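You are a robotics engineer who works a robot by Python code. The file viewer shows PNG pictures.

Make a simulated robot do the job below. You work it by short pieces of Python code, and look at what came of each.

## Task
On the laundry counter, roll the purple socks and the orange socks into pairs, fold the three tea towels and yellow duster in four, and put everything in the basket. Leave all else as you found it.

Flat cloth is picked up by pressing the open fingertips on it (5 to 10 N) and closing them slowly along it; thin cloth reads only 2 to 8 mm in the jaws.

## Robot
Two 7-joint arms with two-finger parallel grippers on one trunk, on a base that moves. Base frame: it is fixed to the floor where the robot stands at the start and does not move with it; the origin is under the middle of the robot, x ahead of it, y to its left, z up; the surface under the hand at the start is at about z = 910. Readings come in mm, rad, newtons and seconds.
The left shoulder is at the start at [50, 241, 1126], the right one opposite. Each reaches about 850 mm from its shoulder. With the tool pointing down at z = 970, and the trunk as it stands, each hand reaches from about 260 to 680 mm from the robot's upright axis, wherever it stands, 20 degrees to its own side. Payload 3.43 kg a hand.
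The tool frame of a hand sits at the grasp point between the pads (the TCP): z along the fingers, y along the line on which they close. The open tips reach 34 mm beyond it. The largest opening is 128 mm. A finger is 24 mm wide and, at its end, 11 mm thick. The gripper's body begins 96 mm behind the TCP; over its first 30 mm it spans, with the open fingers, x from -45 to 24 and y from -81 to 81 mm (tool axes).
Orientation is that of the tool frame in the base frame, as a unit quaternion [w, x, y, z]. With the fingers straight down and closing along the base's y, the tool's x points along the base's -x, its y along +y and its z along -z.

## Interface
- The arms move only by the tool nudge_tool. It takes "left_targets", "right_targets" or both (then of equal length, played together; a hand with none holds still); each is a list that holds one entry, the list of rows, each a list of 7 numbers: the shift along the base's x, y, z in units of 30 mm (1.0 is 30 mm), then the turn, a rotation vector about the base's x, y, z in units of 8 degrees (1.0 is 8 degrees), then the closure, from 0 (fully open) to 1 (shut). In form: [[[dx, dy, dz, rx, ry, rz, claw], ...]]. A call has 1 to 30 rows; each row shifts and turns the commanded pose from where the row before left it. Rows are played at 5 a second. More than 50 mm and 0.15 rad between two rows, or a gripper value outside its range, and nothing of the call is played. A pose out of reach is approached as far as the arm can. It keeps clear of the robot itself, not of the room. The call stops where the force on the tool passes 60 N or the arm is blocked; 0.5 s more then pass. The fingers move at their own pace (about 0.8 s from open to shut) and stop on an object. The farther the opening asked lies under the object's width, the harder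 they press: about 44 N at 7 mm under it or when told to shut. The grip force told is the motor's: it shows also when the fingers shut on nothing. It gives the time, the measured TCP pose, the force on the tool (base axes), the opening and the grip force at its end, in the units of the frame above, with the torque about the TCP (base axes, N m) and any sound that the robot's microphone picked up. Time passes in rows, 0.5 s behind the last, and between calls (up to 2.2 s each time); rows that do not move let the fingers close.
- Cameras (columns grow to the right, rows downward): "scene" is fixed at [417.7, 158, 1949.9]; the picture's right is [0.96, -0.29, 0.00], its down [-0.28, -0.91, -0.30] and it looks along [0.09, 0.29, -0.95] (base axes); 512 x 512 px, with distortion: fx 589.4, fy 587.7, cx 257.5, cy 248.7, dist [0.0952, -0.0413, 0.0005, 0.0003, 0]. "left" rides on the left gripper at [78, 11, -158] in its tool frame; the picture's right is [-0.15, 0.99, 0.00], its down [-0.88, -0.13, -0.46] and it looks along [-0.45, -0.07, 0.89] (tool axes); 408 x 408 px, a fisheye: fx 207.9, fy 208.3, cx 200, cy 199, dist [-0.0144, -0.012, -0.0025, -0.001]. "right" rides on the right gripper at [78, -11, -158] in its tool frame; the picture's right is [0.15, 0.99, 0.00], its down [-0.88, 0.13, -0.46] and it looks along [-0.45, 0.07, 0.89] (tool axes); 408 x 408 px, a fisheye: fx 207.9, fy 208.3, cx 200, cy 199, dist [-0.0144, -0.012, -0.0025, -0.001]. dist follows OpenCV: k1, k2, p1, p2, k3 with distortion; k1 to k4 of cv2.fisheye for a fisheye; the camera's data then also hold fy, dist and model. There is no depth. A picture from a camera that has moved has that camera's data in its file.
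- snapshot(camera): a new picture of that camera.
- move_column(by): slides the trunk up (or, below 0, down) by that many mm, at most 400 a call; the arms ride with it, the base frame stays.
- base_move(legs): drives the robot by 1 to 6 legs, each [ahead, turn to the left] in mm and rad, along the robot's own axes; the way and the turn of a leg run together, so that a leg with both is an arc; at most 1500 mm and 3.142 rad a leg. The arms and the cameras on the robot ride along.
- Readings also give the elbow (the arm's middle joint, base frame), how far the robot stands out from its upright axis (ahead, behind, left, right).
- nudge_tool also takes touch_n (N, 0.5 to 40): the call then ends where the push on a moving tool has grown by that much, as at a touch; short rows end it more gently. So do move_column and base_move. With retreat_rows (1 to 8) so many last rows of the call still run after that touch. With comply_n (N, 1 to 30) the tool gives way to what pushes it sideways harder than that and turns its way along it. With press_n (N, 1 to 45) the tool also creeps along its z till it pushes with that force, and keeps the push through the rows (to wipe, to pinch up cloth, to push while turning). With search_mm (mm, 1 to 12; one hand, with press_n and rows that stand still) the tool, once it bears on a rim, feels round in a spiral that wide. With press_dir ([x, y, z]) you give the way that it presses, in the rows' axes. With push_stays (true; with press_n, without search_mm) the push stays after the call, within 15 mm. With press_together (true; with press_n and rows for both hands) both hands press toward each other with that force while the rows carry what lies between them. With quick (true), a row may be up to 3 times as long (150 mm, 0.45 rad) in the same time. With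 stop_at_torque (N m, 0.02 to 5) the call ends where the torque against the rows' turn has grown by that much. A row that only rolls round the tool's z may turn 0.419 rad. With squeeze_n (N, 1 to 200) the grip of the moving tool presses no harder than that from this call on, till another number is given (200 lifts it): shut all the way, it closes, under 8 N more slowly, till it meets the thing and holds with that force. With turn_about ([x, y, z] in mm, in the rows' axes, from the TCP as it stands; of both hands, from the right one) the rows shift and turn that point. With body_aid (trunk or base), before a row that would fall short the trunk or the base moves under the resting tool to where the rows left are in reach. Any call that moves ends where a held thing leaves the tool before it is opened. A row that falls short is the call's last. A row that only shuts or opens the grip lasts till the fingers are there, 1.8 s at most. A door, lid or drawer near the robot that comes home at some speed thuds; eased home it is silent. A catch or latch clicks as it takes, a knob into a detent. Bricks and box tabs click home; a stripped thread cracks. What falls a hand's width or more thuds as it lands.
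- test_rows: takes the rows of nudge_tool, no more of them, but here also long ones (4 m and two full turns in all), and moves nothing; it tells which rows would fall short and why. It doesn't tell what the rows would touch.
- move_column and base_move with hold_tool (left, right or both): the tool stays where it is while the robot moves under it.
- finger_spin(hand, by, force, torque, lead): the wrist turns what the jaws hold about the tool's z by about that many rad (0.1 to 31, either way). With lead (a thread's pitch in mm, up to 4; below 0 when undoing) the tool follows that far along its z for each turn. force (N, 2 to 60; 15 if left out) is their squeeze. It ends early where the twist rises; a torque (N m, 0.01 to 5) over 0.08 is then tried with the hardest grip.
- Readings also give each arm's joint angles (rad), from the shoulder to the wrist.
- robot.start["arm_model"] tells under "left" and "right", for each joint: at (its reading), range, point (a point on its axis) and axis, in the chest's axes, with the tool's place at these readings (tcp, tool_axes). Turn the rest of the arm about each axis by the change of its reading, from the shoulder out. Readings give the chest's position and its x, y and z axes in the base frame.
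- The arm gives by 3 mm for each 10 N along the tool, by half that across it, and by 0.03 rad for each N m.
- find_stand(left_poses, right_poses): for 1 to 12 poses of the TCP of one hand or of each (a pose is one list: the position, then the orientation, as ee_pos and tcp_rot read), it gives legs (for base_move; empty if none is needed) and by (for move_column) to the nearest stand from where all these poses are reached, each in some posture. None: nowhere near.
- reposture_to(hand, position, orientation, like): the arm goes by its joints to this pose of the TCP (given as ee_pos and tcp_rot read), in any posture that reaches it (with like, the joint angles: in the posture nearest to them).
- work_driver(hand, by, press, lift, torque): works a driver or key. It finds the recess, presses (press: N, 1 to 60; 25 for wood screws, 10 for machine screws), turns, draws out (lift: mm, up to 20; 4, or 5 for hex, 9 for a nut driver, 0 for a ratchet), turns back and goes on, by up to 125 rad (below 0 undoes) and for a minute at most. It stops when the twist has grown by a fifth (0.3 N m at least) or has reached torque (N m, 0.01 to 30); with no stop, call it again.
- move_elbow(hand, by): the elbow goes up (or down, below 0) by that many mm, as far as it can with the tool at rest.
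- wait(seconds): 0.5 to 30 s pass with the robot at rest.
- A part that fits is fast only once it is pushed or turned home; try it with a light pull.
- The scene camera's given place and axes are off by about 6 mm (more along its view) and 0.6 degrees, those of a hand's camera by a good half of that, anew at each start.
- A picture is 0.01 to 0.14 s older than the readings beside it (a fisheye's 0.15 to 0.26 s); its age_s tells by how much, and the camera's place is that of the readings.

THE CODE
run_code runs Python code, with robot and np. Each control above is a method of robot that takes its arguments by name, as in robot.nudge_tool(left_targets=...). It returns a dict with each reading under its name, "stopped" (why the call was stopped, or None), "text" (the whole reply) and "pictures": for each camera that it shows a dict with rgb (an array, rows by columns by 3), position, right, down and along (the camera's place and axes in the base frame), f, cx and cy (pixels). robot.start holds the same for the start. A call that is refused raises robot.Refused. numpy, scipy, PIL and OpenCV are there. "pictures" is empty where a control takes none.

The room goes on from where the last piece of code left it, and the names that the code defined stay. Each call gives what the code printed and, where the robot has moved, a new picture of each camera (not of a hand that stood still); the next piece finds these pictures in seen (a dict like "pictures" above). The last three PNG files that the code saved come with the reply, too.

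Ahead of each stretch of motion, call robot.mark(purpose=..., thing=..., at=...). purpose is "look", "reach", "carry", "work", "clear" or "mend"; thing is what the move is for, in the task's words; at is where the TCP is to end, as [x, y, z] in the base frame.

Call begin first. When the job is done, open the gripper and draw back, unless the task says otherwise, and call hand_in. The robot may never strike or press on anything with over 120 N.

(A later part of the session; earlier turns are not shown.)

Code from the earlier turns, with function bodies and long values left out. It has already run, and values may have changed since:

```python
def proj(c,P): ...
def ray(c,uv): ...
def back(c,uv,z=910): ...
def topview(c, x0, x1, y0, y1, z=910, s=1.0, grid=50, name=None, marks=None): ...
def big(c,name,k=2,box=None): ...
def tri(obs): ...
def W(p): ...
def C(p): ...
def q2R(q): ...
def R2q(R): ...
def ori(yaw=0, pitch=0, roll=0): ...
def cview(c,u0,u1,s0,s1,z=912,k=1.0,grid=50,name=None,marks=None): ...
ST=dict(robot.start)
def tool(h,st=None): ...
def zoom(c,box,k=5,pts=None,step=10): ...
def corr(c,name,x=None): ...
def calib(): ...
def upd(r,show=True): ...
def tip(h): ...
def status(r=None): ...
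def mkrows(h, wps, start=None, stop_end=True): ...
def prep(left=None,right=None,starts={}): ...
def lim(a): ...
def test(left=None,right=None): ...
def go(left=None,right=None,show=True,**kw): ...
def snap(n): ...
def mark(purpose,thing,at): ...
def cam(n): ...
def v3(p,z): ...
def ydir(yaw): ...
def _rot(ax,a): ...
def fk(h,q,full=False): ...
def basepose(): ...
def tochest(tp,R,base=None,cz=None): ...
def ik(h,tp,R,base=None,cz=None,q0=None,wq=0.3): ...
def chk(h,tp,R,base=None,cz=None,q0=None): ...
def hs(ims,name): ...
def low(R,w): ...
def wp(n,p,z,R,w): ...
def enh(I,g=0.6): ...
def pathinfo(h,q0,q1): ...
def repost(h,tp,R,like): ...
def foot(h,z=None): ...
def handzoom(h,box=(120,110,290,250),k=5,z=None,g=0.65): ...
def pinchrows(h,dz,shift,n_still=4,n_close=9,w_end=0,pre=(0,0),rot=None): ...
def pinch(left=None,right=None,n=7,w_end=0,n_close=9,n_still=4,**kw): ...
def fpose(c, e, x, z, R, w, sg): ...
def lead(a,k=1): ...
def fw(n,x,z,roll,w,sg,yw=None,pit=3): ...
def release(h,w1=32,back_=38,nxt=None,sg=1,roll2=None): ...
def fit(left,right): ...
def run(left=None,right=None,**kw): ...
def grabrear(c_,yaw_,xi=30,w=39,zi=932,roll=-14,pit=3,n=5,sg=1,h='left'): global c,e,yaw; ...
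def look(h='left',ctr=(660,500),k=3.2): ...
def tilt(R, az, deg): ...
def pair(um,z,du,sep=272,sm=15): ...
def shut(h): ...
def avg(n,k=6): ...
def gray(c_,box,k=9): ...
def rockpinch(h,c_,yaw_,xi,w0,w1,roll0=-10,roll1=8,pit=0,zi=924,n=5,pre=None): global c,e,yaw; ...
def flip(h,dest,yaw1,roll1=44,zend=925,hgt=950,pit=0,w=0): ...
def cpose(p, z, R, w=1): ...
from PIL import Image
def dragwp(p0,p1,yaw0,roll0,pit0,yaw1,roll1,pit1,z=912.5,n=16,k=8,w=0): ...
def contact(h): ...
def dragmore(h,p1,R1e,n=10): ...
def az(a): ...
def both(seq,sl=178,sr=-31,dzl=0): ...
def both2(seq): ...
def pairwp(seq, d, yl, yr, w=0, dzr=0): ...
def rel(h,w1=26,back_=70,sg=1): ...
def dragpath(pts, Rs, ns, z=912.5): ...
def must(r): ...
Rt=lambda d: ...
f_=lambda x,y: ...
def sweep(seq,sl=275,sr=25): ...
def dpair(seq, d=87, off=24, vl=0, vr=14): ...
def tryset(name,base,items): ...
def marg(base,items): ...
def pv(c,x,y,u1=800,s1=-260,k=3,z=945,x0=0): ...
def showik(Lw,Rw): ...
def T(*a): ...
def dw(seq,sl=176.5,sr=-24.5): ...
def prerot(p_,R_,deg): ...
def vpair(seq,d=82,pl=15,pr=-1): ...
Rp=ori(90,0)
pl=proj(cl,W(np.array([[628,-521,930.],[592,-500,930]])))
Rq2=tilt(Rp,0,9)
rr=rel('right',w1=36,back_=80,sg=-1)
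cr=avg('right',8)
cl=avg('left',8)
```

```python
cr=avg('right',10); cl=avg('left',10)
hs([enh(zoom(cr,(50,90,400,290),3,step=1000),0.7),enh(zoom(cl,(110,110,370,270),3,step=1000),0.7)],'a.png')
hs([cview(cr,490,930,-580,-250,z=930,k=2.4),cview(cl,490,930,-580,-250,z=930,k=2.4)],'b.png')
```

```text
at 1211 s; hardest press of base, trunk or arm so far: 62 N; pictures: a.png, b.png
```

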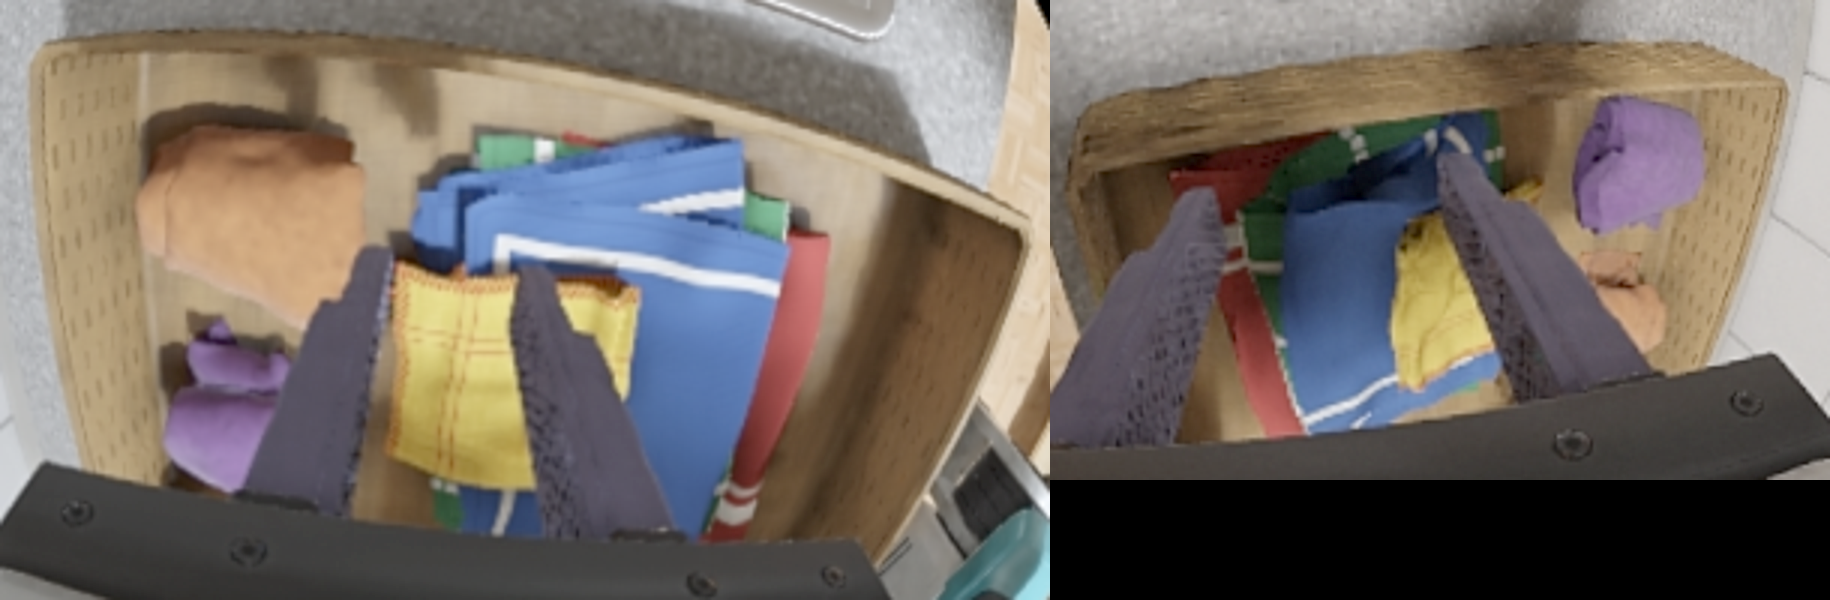

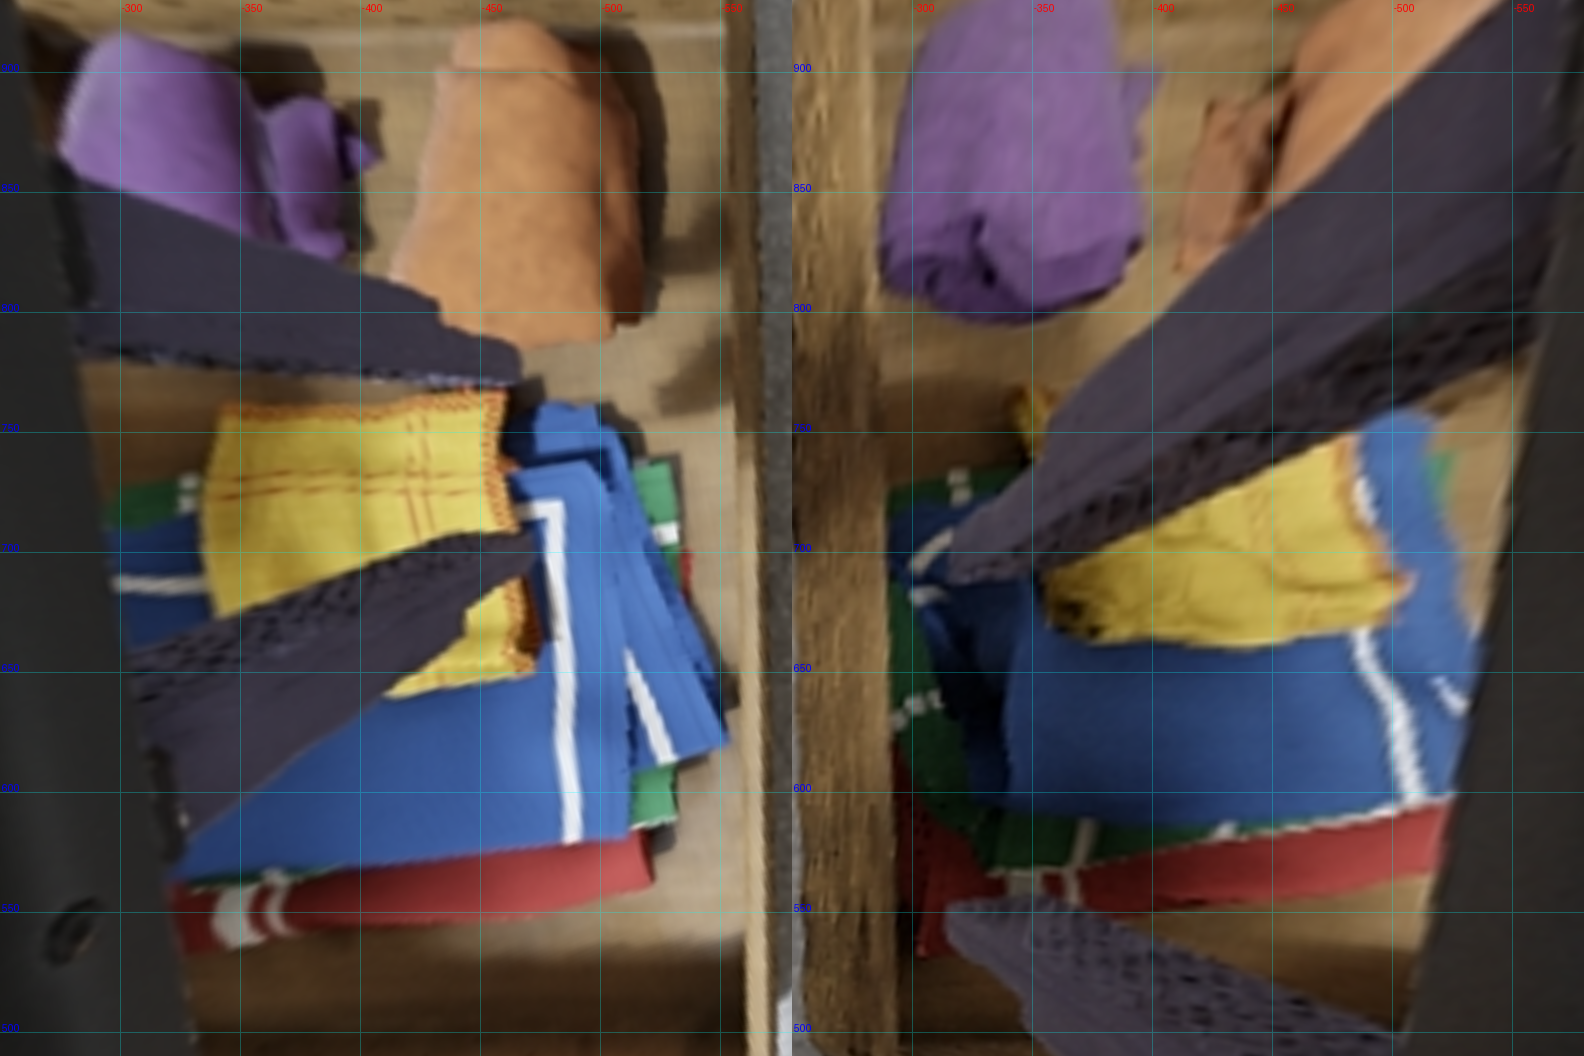

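```python
hs([enh(zoom(cr,(165,160,285,270),8,step=10),0.6),enh(zoom(cl,(175,140,285,255),8,step=10),0.6)],'a.png')
def P(c,u,s,z=930): return proj(c,W(np.array([[u,s,z*1.0]])))[0]
print('duster near right', T((cl,P(cl,688,-508)),(cr,P(cr,650,-473))))
print('duster far left', T((cl,P(cl,768,-343)),(cr,P(cr,762,-343))))
```

```text
duster near right (array([ 664.6, -479.7,  959.8]), array([8.9, 8.9]))
duster far left (array([ 764. , -342.5,  931.5]), array([2.5, 2.5]))
at 1211 s; hardest press of base, trunk or arm so far: 62 N; pictures: a.png
```

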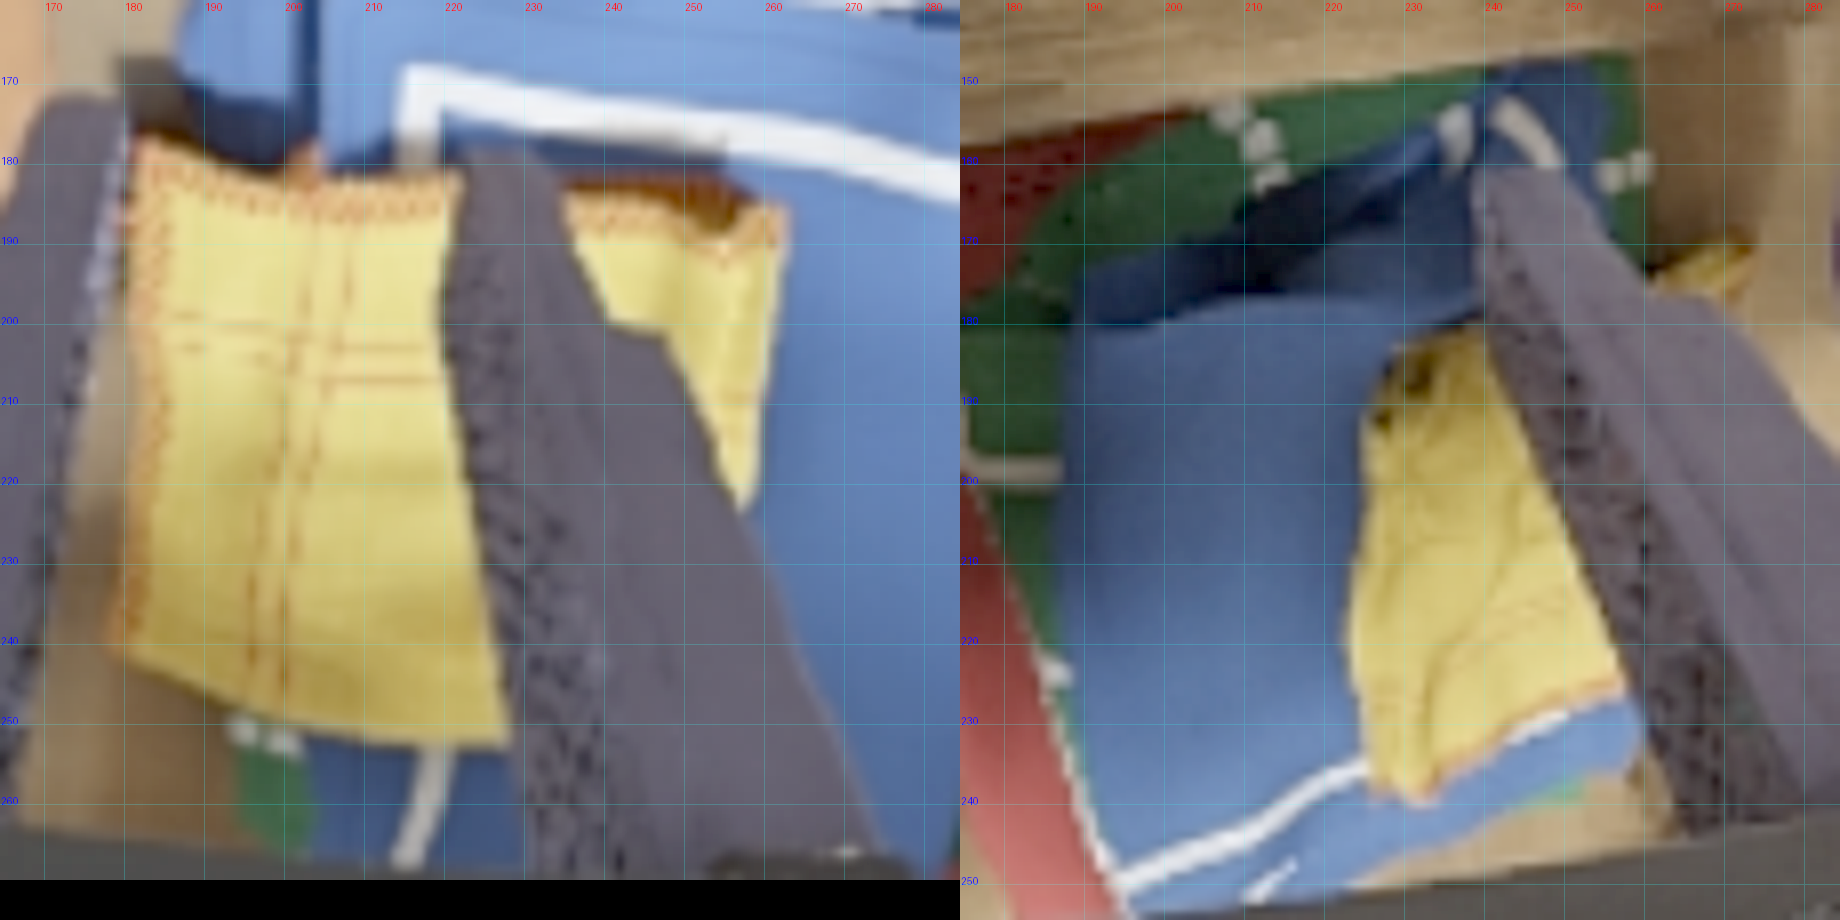

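```python
Rb=ori(90,0)
chk('right',[680,-490,1055],Rb)
mark('clear','blue tea towel',[680,-490,1055])
r=must(run(right=[(6,[680,-490,1055],Rb,124)]))
status()
cr=avg('right',10); cl=avg('left',10)
hs([enh(zoom(cr,(130,120,290,280),6,step=1000),0.7),cview(cr,490,930,-580,-250,z=935,k=2.2)],'a.png')
```

```text
right [ 680 -490 1055] base None q [ 1.81  0.24 -1.75  0.84  1.82 -1.64 -1.31] err 0.0
  | right joints allow a turn about the tool's z of: [4.363, -1.571]
  | hardest press of base, trunk or arm so far: 62 N
  | stops so far: 3
left tip [ 577.  -269.7 1059.9] yaw/roll/pitch [-83.1  15.8   8. ] w 70.5 F [-0.1  1.2 -0.4] g 0.1 q [ 1.81  0.35 -1.54  1.92  1.52 -1.59  0.41]
right tip [ 679.9 -490.1 1055.3] yaw/roll/pitch [89.9 -0.1 -0.1] w 123.8 F [ 1.   0.4 -1.1] g 0.1 q [ 1.8   0.25 -1.73  0.84  1.8  -1.65 -1.3 ]
t 1212.3 base [ 149. -157.] -18.3 chest z 1230.0
left tip [ 577.  -269.7 1059.9] yaw/roll/pitch [-83.1  15.8   8. ] w 70.5 F [-0.1  1.2 -0.4] g 0.1 q [ 1.81  0.35 -1.54  1.92  1.52 -1.59  0.41]
right tip [ 679.9 -490.1 1055.3] yaw/roll/pitch [89.9 -0.1 -0.1] w 123.8 F [ 1.   0.4 -1.1] g 0.1 q [ 1.8   0.25 -1.73  0.84  1.8  -1.65 -1.3 ]
t 1212.3 base [ 149. -157.] -18.3 chest z 1230.0
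at 1212 s; hardest press of base, trunk or arm so far: 62 N; pictures: scene, right, a.png
```

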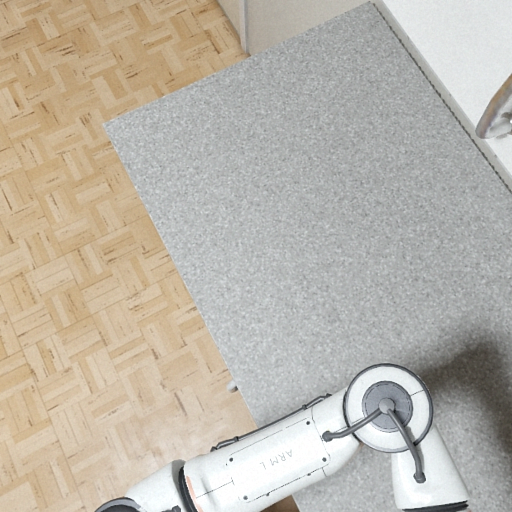

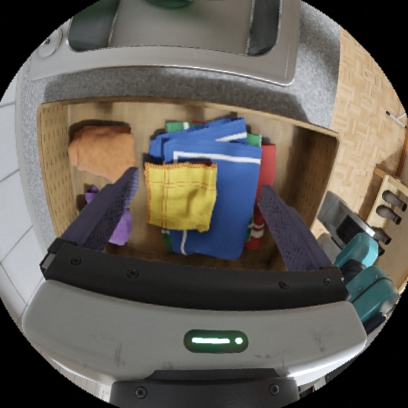

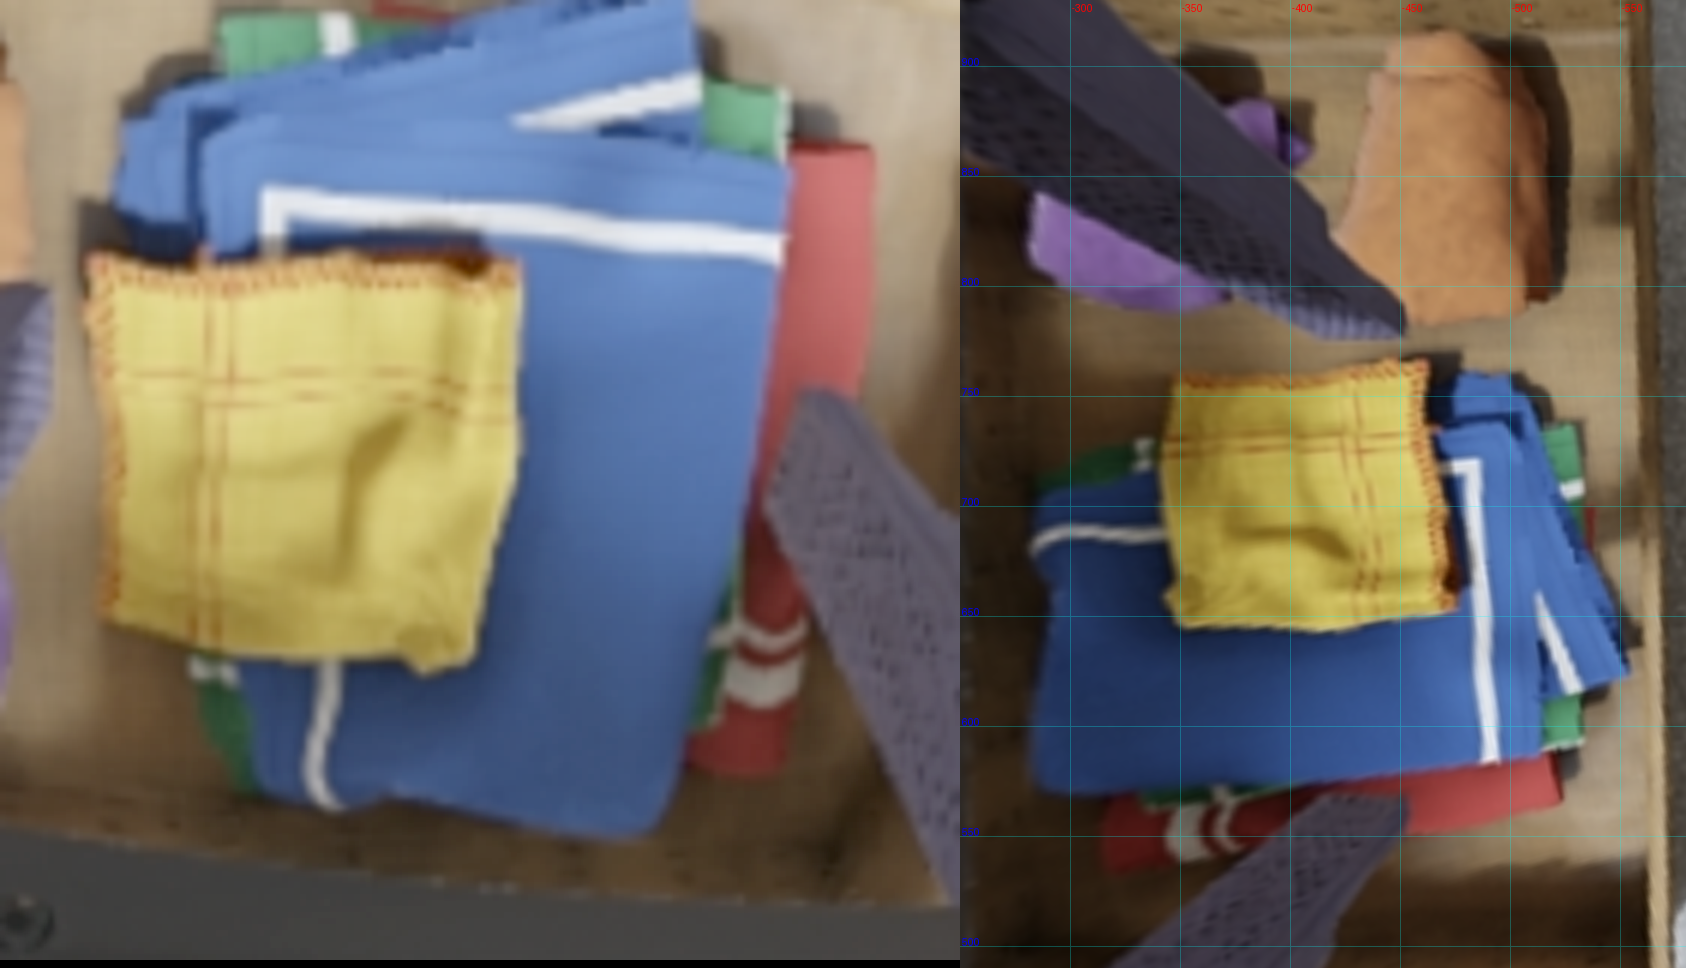

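```python
hs([enh(zoom(cr,(160,200,270,275),9,step=10),0.5),enh(zoom(cl,(170,135,270,215),9,step=10),0.5)],'a.png')
print(C(cl['position']),C(cr['position']))
for z in (935,950,965,980):
    pts=[C(back(cr,uv,z)) for uv in [(240,257),(225,258),(200,254),(187,255)]]
    print(z,np.round(pts).tolist(), np.round(proj(cl,W(np.array(pts)))).tolist())
```

```text
[ 527.25534739 -172.06640768 1236.4       ] [ 691.40585032 -567.04466327 1247.3       ]
Traceback (most recent call last):
  File "code347", line 5, in <module>
    print(z,np.round(pts).tolist(), np.round(proj(cl,W(np.array(pts)))).tolist())
                                                     ~^^^^^^^^^^^^^^^
  File "code4", line 4, in W
    def W(p): return RC.apply(np.asarray(p,float))        # counter (u,s,z) -> base
                     ~~~~~~~~^^^^^^^^^^^^^^^^^^^^^
ValueError: Expected input of shape (3,) or (P, 3), got (4, 1, 3).
at 1212 s; hardest press of base, trunk or arm so far: 62 N; pictures: a.png
```

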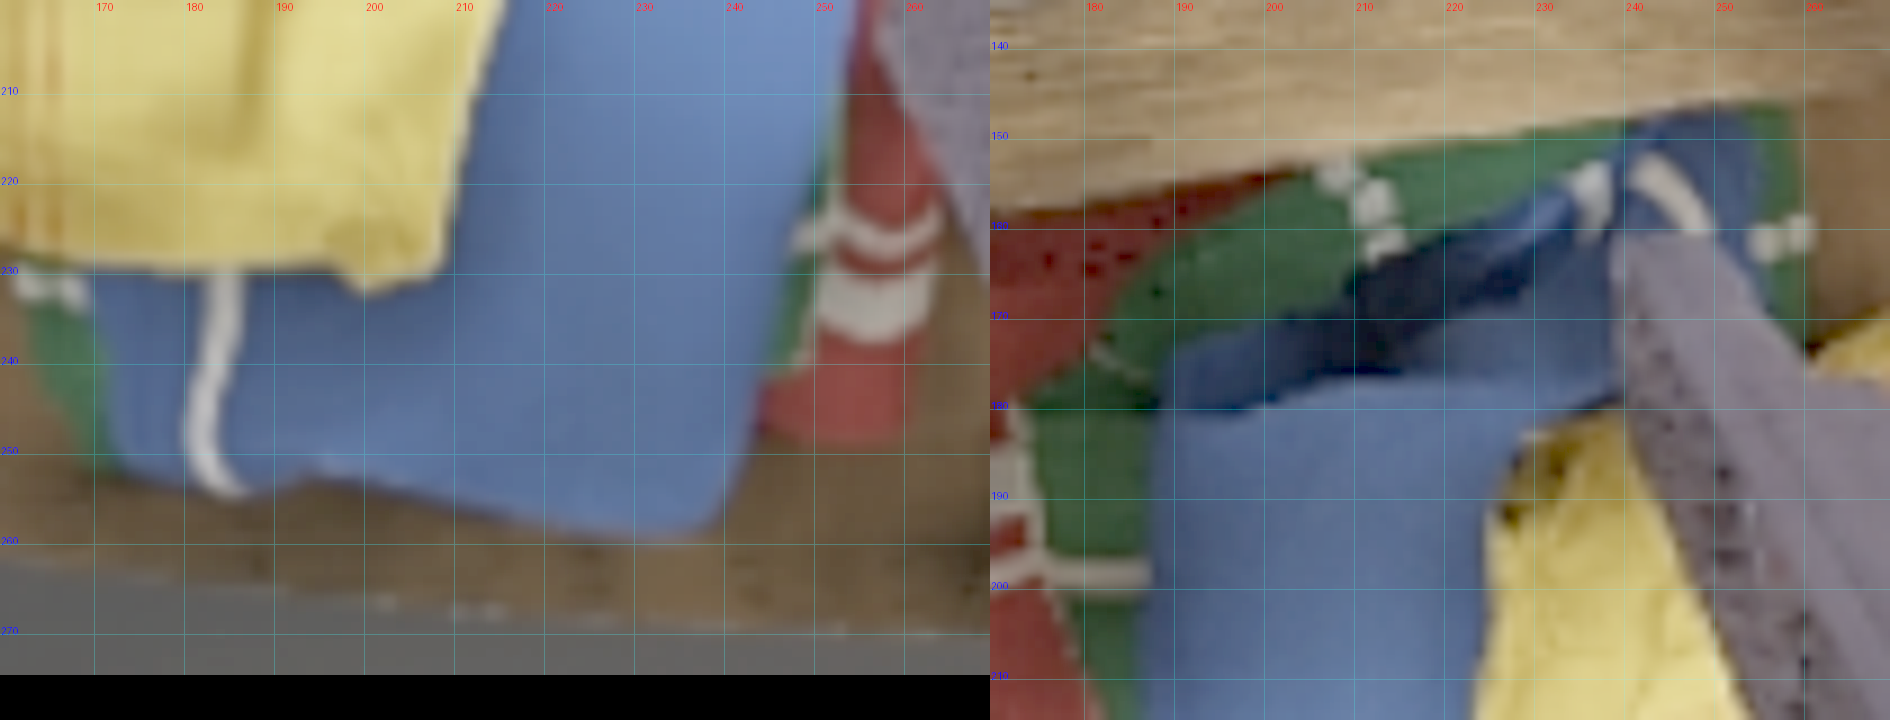

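```python
for z in (925,935,945,955,965,980):
    pts=np.array([C(back(cr,uv,z)).reshape(3) for uv in [(240,256),(232,259),(215,257),(195,252),(186,254)]])
    print(z,np.round(pts[:,:2]).tolist(), np.round(proj(cl,W(pts))).tolist())
print('stripe',T((cl,(238,153)),(cr,(186,254))))
print('green corner', T((cl,(176,196)),(cr,(249,226))))
print('duster near-left',T((cl,(228,187)),(cr,(203,229))))
```

```text
925 [[565.0, -283.0], [580.0, -273.0], [617.0, -275.0], [661.0, -283.0], [678.0, -274.0]] [[168.0, 152.0], [177.0, 145.0], [200.0, 143.0], [224.0, 144.0], [234.0, 139.0]]
935 [[569.0, -292.0], [583.0, -282.0], [620.0, -284.0], [662.0, -292.0], [679.0, -283.0]] [[172.0, 159.0], [181.0, 152.0], [203.0, 149.0], [227.0, 151.0], [236.0, 146.0]]
945 [[573.0, -301.0], [587.0, -291.0], [622.0, -293.0], [662.0, -300.0], [679.0, -292.0]] [[176.0, 166.0], [185.0, 159.0], [206.0, 157.0], [230.0, 158.0], [239.0, 152.0]]
955 [[577.0, -310.0], [590.0, -300.0], [624.0, -302.0], [663.0, -309.0], [679.0, -301.0]] [[180.0, 173.0], [189.0, 166.0], [210.0, 164.0], [233.0, 165.0], [242.0, 160.0]]
965 [[580.0, -319.0], [594.0, -310.0], [626.0, -311.0], [664.0, -318.0], [680.0, -311.0]] [[185.0, 181.0], [193.0, 174.0], [214.0, 172.0], [236.0, 172.0], [244.0, 167.0]]
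980 [[586.0, -332.0], [599.0, -323.0], [630.0, -325.0], [666.0, -331.0], [681.0, -324.0]] [[191.0, 193.0], [199.0, 186.0], [219.0, 184.0], [240.0, 184.0], [248.0, 178.0]]
stripe (array([ 678.3, -293. ,  944.9]), array([1., 1.]))
green corner (array([ 569.4, -364.2,  929.9]), array([0.5, 0.5]))
duster near-left (array([ 658.1, -355.7,  945.7]), array([2.7, 2.7]))
at 1212 s; hardest press of base, trunk or arm so far: 62 N; pictures: none, as the robot has not moved
```

```python
Rl=ori(-90,0)
for R_ in (Rl,tilt(Rl,-90,8)):
    chk('left',[612,-336,985],R_); chk('left',[612,-330,929],R_)
print(C(tool('left')[1].apply([0,0,1])))
print(ST['left_elbow'] if 'left_elbow' in ST else [k for k in ST])
```

```text
left [ 612 -336  985] base None q [ 1.62  0.07 -1.56  1.24  1.62 -1.6  -0.08] err 0.0
left [ 612 -330  929] base None q [ 1.54  0.09 -1.62  1.27  1.56 -1.51 -0.07] err 0.0
left [ 612 -336  985] base None q [ 1.6   0.2  -1.54  1.4   1.6  -1.47 -0.05] err 0.0
left [ 612 -330  929] base None q [ 1.52  0.22 -1.6   1.42  1.53 -1.38 -0.05] err 0.0
[ 0.28352898 -0.10526291 -0.95316894]
[557.0, 158.0, 1302.0]
at 1212 s; hardest press of base, trunk or arm so far: 62 N; pictures: none, as the robot has not moved
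```

```python
Rl=tilt(ori(-90,0),-90,9)
mark('work','blue tea towel',[613,-331,931])
r=must(run(left=[(6,[611,-336,988],Rl,28),(7,[613,-331,931],Rl,28),(2,[613,-331,931],Rl,28)]))
status()
cr=avg('right',8); cl=avg('left',8)
hs([enh(zoom(cr,(130,120,290,280),6,step=1000),0.7),enh(zoom(cl,(110,100,300,270),5,step=1000),0.6)],'a.png')
```

```text
| left joints allow a turn about the tool's z of: [2.967, -2.967]
  | hardest press of base, trunk or arm so far: 62 N
  | stops so far: 3
left tip [ 613.1 -331.2  932.3] yaw/roll/pitch [-89.8   0.    8.9] w 28.3 F [0.4 0.2 1.4] g 0.0 q [ 1.51  0.23 -1.59  1.44  1.52 -1.37 -0.04]
right tip [ 679.9 -490.3 1055. ] yaw/roll/pitch [89.9 -0.1 -0.2] w 123.8 F [ 0.2  1.1 -1. ] g 0.0 q [ 1.8   0.25 -1.73  0.85  1.8  -1.64 -1.3 ]
t 1215.4 base [ 149. -157.] -18.3 chest z 1232.3
left tip [ 613.1 -331.2  932.3] yaw/roll/pitch [-89.8   0.    8.9] w 28.3 F [0.4 0.2 1.4] g 0.0 q [ 1.51  0.23 -1.59  1.44  1.52 -1.37 -0.04]
right tip [ 679.9 -490.3 1055. ] yaw/roll/pitch [89.9 -0.1 -0.2] w 123.8 F [ 0.2  1.1 -1. ] g 0.0 q [ 1.8   0.25 -1.73  0.85  1.8  -1.64 -1.3 ]
t 1215.4 base [ 149. -157.] -18.3 chest z 1232.3
at 1215 s; hardest press of base, trunk or arm so far: 62 N; pictures: scene, left, a.png
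```

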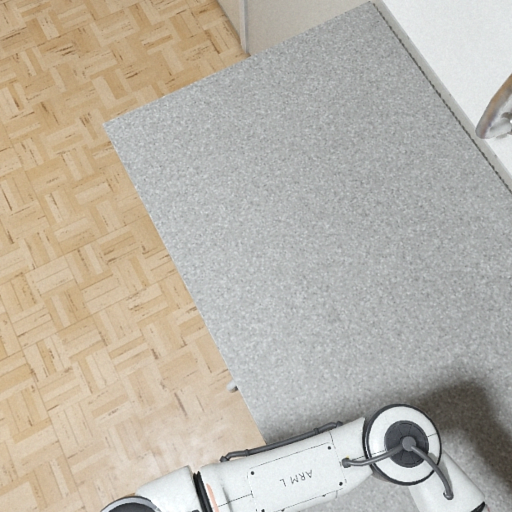

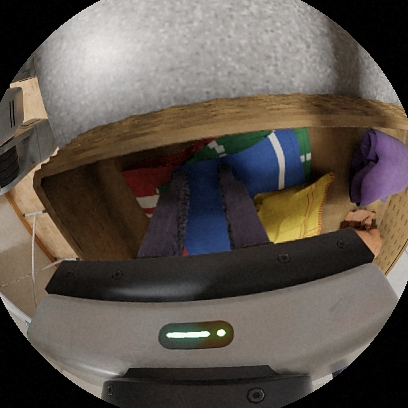

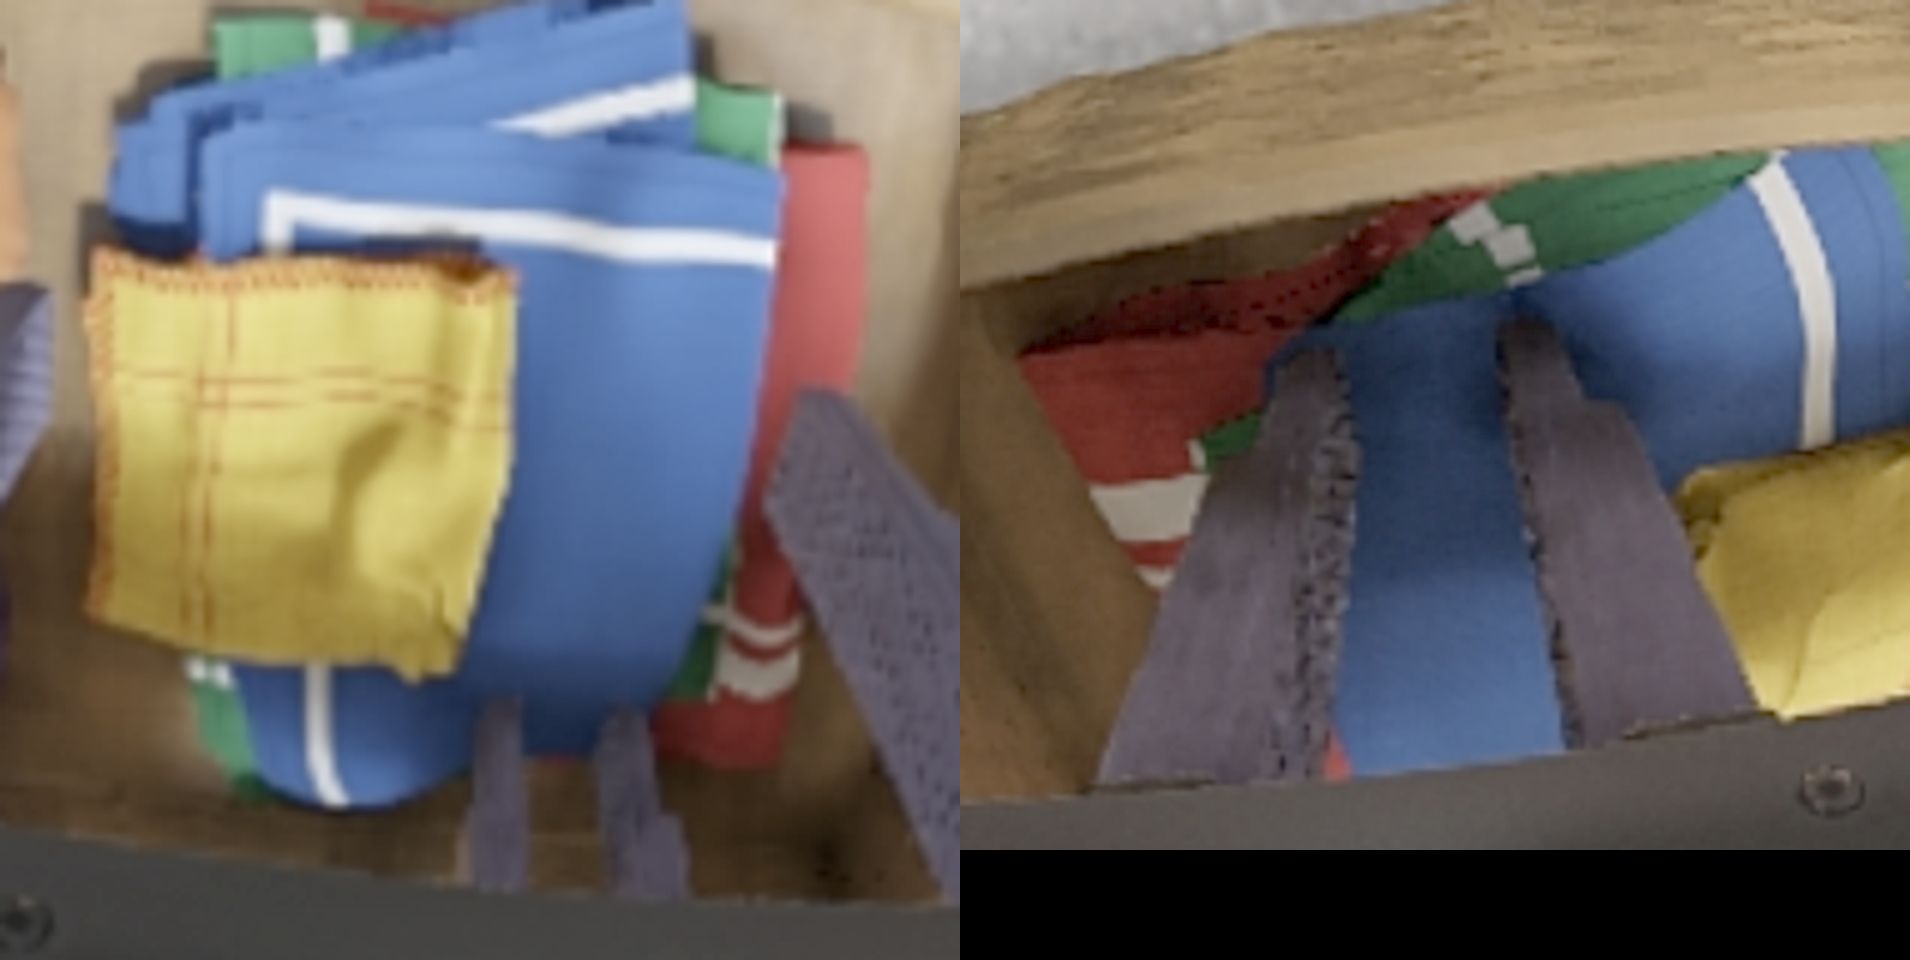

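```python
mark('work','blue tea towel',[613,-331,928])
r=must(run(left=[(2,[613,-331,928],Rl,28),(2,[613,-331,928],Rl,28)],show=False))
print(C(ST['left_wrist_force']).round(1),tip('left').round(1))
mark('clear','blue tea towel',[590,-300,1060])
r=must(run(left=[(4,[612,-326,985],Rl,28),(5,[595,-305,1060],Rl,100)]))
status()
cr=avg('right',8); cl=avg('left',8)
hs([enh(zoom(cr,(130,120,290,280),6,step=1000),0.7),enh(zoom(cl,(130,110,320,270),5,step=1000),0.6)],'a.png')
```

```text
[-0.5  1.9  5.3] [ 613.6 -331.5  929.3]
  | left joints allow a turn about the tool's z of: [2.967, -2.967]
  | hardest press of base, trunk or arm so far: 62 N
  | stops so far: 3
left tip [ 594.5 -304.7 1056.8] yaw/roll/pitch [-89.7  -0.3   8.9] w 99.6 F [0.4 0.2 0.2] g 0.0 q [ 1.72  0.31 -1.46  1.55  1.71 -1.57  0.02]
right tip [ 680.1 -490.4 1055. ] yaw/roll/pitch [89.9 -0.1 -0.2] w 123.8 F [ 1.1  1.  -0.8] g 0.1 q [ 1.82  0.24 -1.77  0.84  1.84 -1.63 -1.31]
t 1218.5 base [ 149. -157.] -18.3 chest z 1229.3
left tip [ 594.5 -304.7 1056.8] yaw/roll/pitch [-89.7  -0.3   8.9] w 99.6 F [0.4 0.2 0.2] g 0.0 q [ 1.72  0.31 -1.46  1.55  1.71 -1.57  0.02]
right tip [ 680.1 -490.4 1055. ] yaw/roll/pitch [89.9 -0.1 -0.2] w 123.8 F [ 1.1  1.  -0.8] g 0.1 q [ 1.82  0.24 -1.77  0.84  1.84 -1.63 -1.31]
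t 1218.5 base [ 149. -157.] -18.3 chest z 1229.3
at 1219 s; hardest press of base, trunk or arm so far: 62 N; pictures: scene, left, a.png
```

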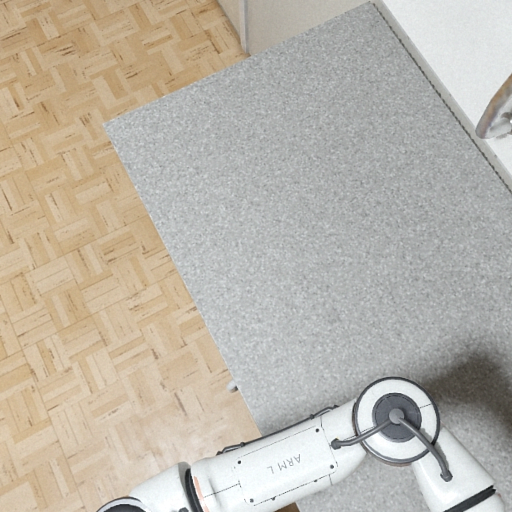

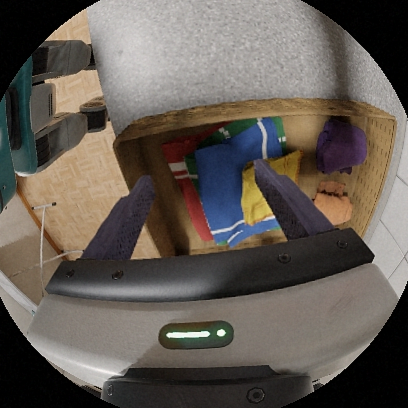

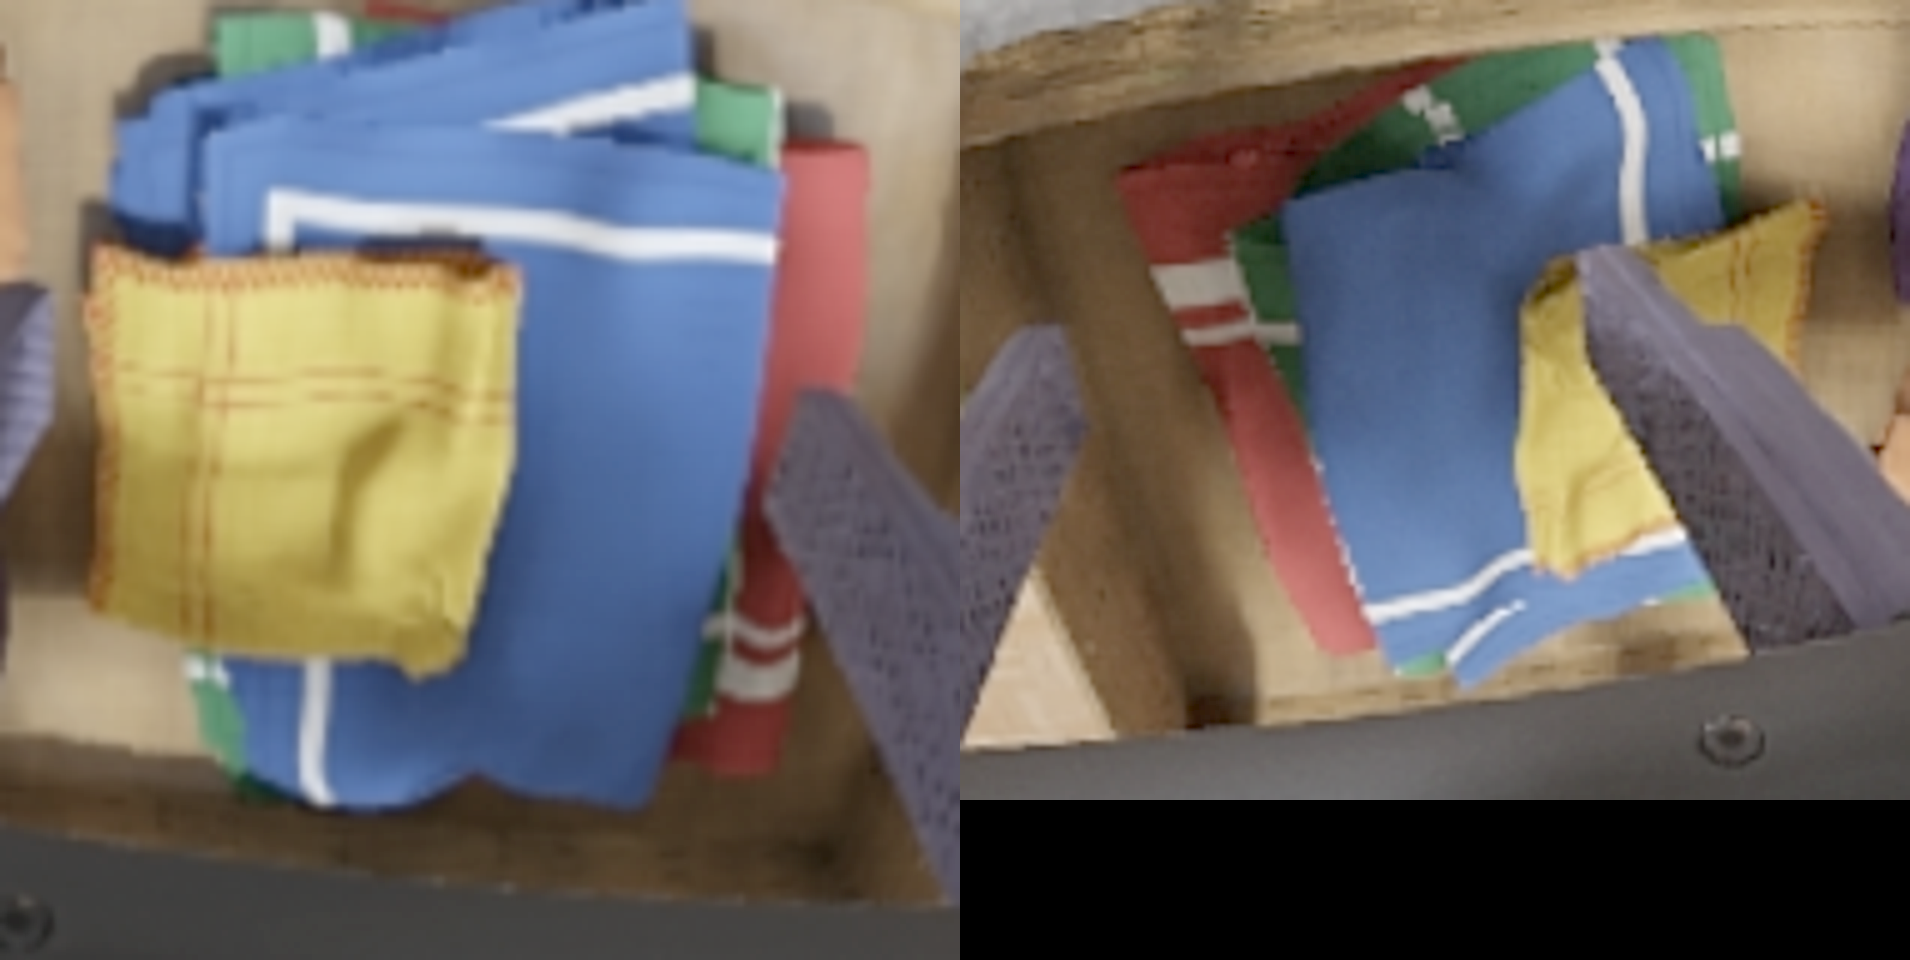

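```python
print('blue corner',T((cl,(194.6,150.6)),(cr,(237.5,254.2))))
print('blue stripe left',T((cl,(259,121.6)),(cr,(183,253.8))))
print('duster near right',T((cl,(250,224)),(cr,(216.5,164))))
print('duster near left',T((cl,(245,167)),(cr,(204,230))))
print('duster far left',T((cl,(302,151)),(cr,(145,221))))
hs([cview(cr,490,930,-580,-250,z=938,k=2.2),cview(cl,490,930,-580,-250,z=938,k=2.2)],'a.png')
hs([enh(zoom(cl,(300,100,400,240),6,step=1000),0.6),enh(zoom(cr,(50,100,160,260),6,step=1000),0.7)],'b.png')
```

```text
blue corner (array([ 585.2, -314.3,  954.9]), array([2.2, 2.2]))
blue stripe left (array([ 686.6, -285.3,  937.8]), array([1.8, 1.8]))
duster near right (array([ 661.8, -477.8,  951.2]), array([7.7, 7.7]))
duster near left (array([ 657.7, -355.6,  947.1]), array([3.9, 3.9]))
duster far left (array([ 766.7, -344.6,  928.2]), array([3., 3.]))
at 1219 s; hardest press of base, trunk or arm so far: 62 N; pictures: a.png, b.png
```

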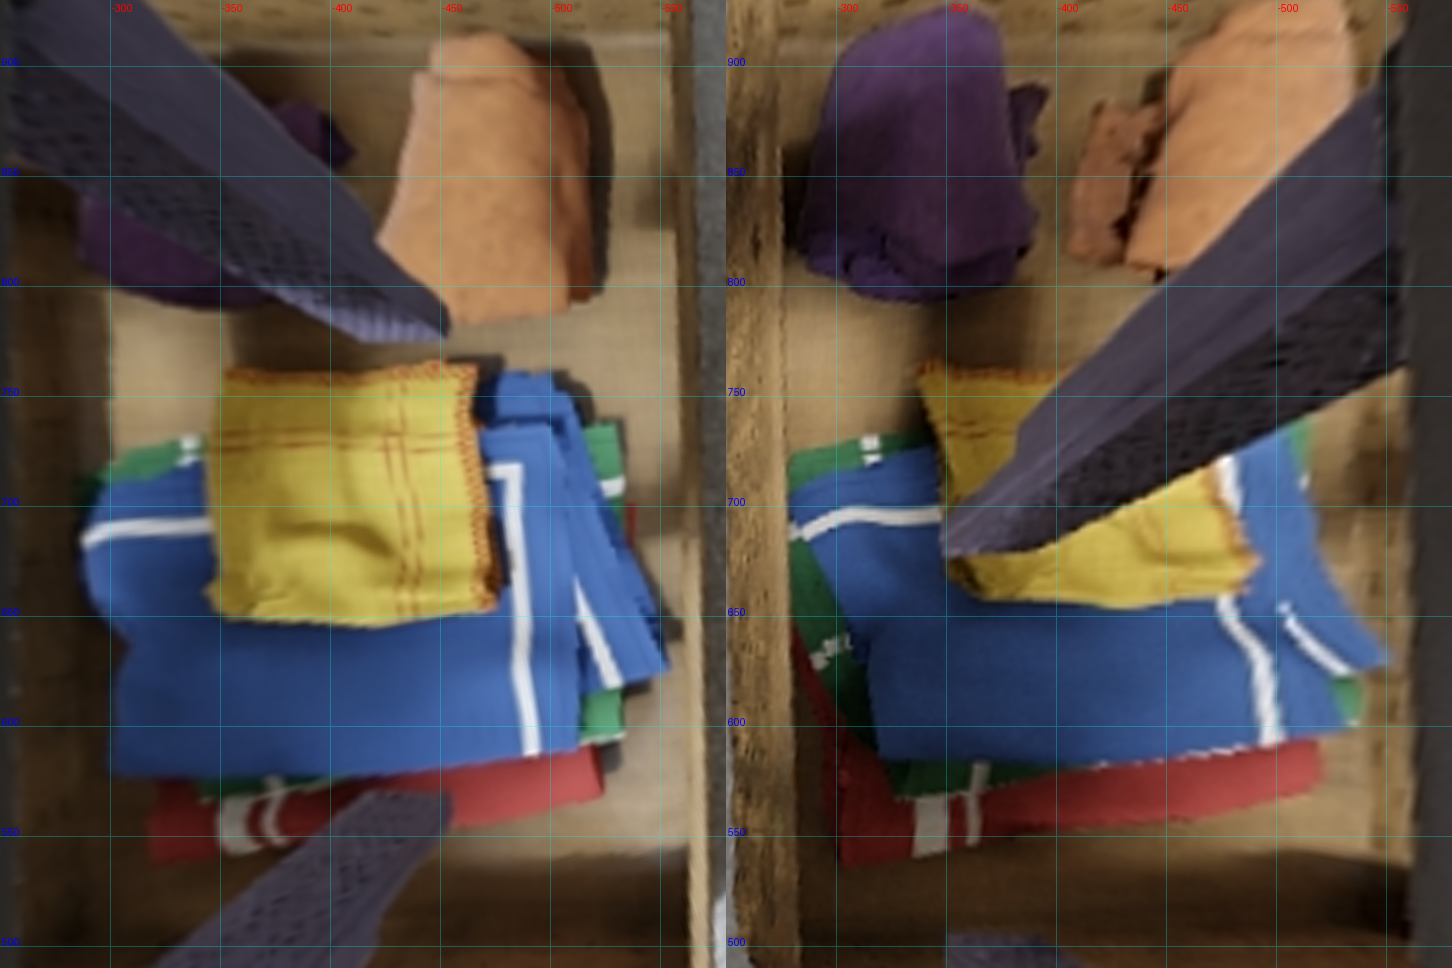

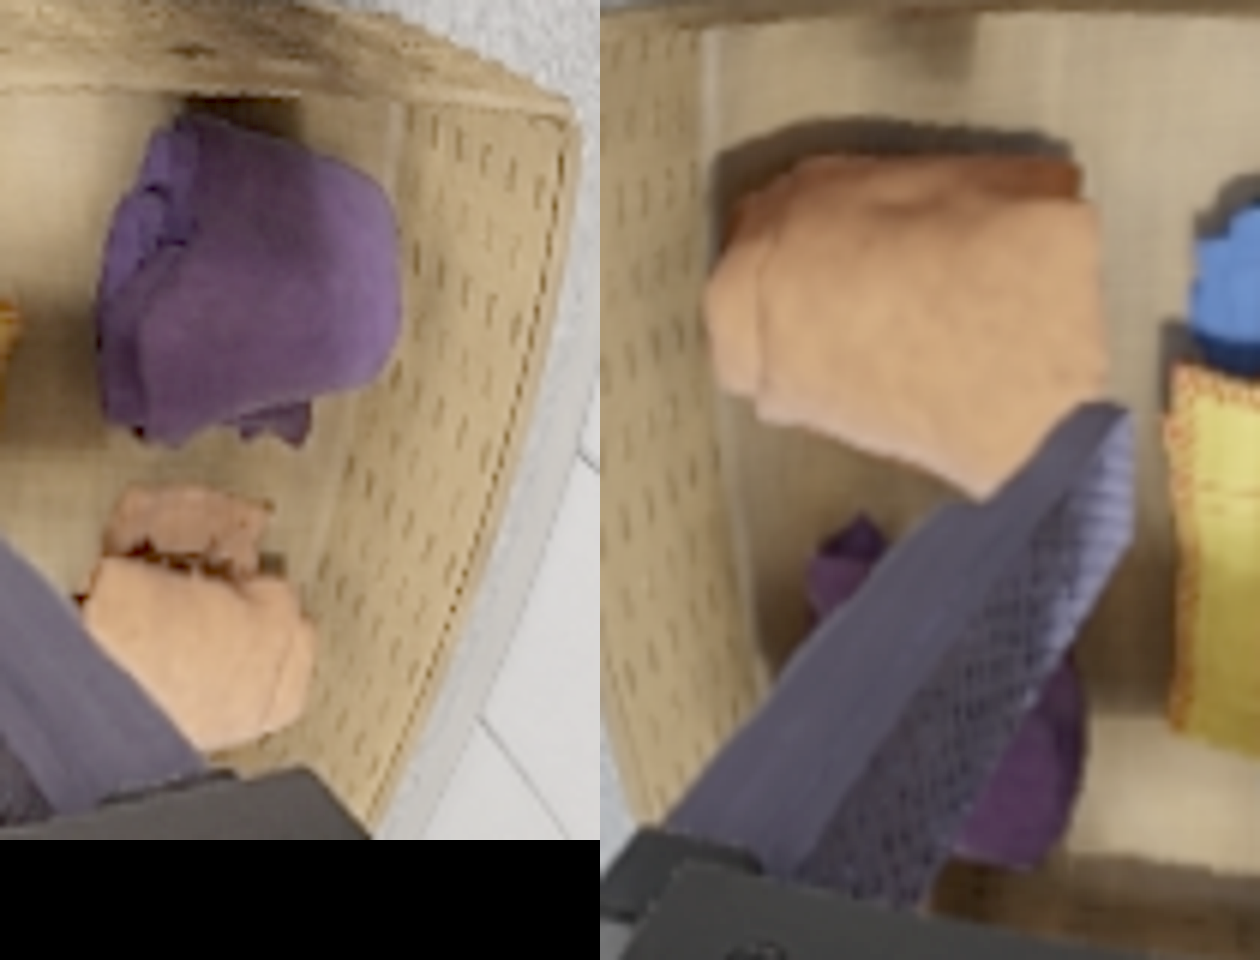

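```python
pl_=[490,-260,1090]; pr_=[510,-520,1090]
chk('left',pl_,Rl); chk('right',pr_,Rb)
mark('clear','basket',pr_)
r=must(run(left=[(8,pl_,Rl,126)],right=[(8,pr_,Rb,126)]))
status()
cr=avg('right',6); cl=avg('left',6)
hs([enh(Image.fromarray(cl['rgb']).resize((816,816),Image.BICUBIC),0.75),enh(Image.fromarray(cr['rgb']).resize((816,816),Image.BICUBIC),0.75)],'a.png')
```

```text
left [ 490 -260 1090] base None q [ 1.81  0.4  -1.39  1.96  1.83 -1.59  0.35] err 0.0
right [ 510 -520 1090] base None q [ 2.    0.82 -1.73  1.73  1.89 -1.68 -0.99] err 0.0
  | left joints allow a turn about the tool's z of: [3.316, -3.316]
  | right joints allow a turn about the tool's z of: [4.189, -1.92]
  | hardest press of base, trunk or arm so far: 62 N
  | stops so far: 3
left tip [ 489.8 -260.1 1090. ] yaw/roll/pitch [-89.8   0.2   9.2] w 125.6 F [-1.   0.5 -0.5] g 0.2 q [ 1.79  0.4  -1.37  1.97  1.81 -1.6   0.37]
right tip [ 509.5 -520.1 1090.4] yaw/roll/pitch [89.9  0.2  0. ] w 123.8 F [0.8 1.6 0.6] g 0.1 q [ 2.    0.82 -1.74  1.73  1.89 -1.68 -0.99]
t 1220.6 base [ 149. -157.] -18.3 chest z 1229.6
left tip [ 489.8 -260.1 1090. ] yaw/roll/pitch [-89.8   0.2   9.2] w 125.6 F [-1.   0.5 -0.5] g 0.2 q [ 1.79  0.4  -1.37  1.97  1.81 -1.6   0.37]
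right tip [ 509.5 -520.1 1090.4] yaw/roll/pitch [89.9  0.2  0. ] w 123.8 F [0.8 1.6 0.6] g 0.1 q [ 2.    0.82 -1.74  1.73  1.89 -1.68 -0.99]
t 1220.6 base [ 149. -157.] -18.3 chest z 1229.6
at 1221 s; hardest press of base, trunk or arm so far: 62 N; pictures: scene, right, left, a.png
```

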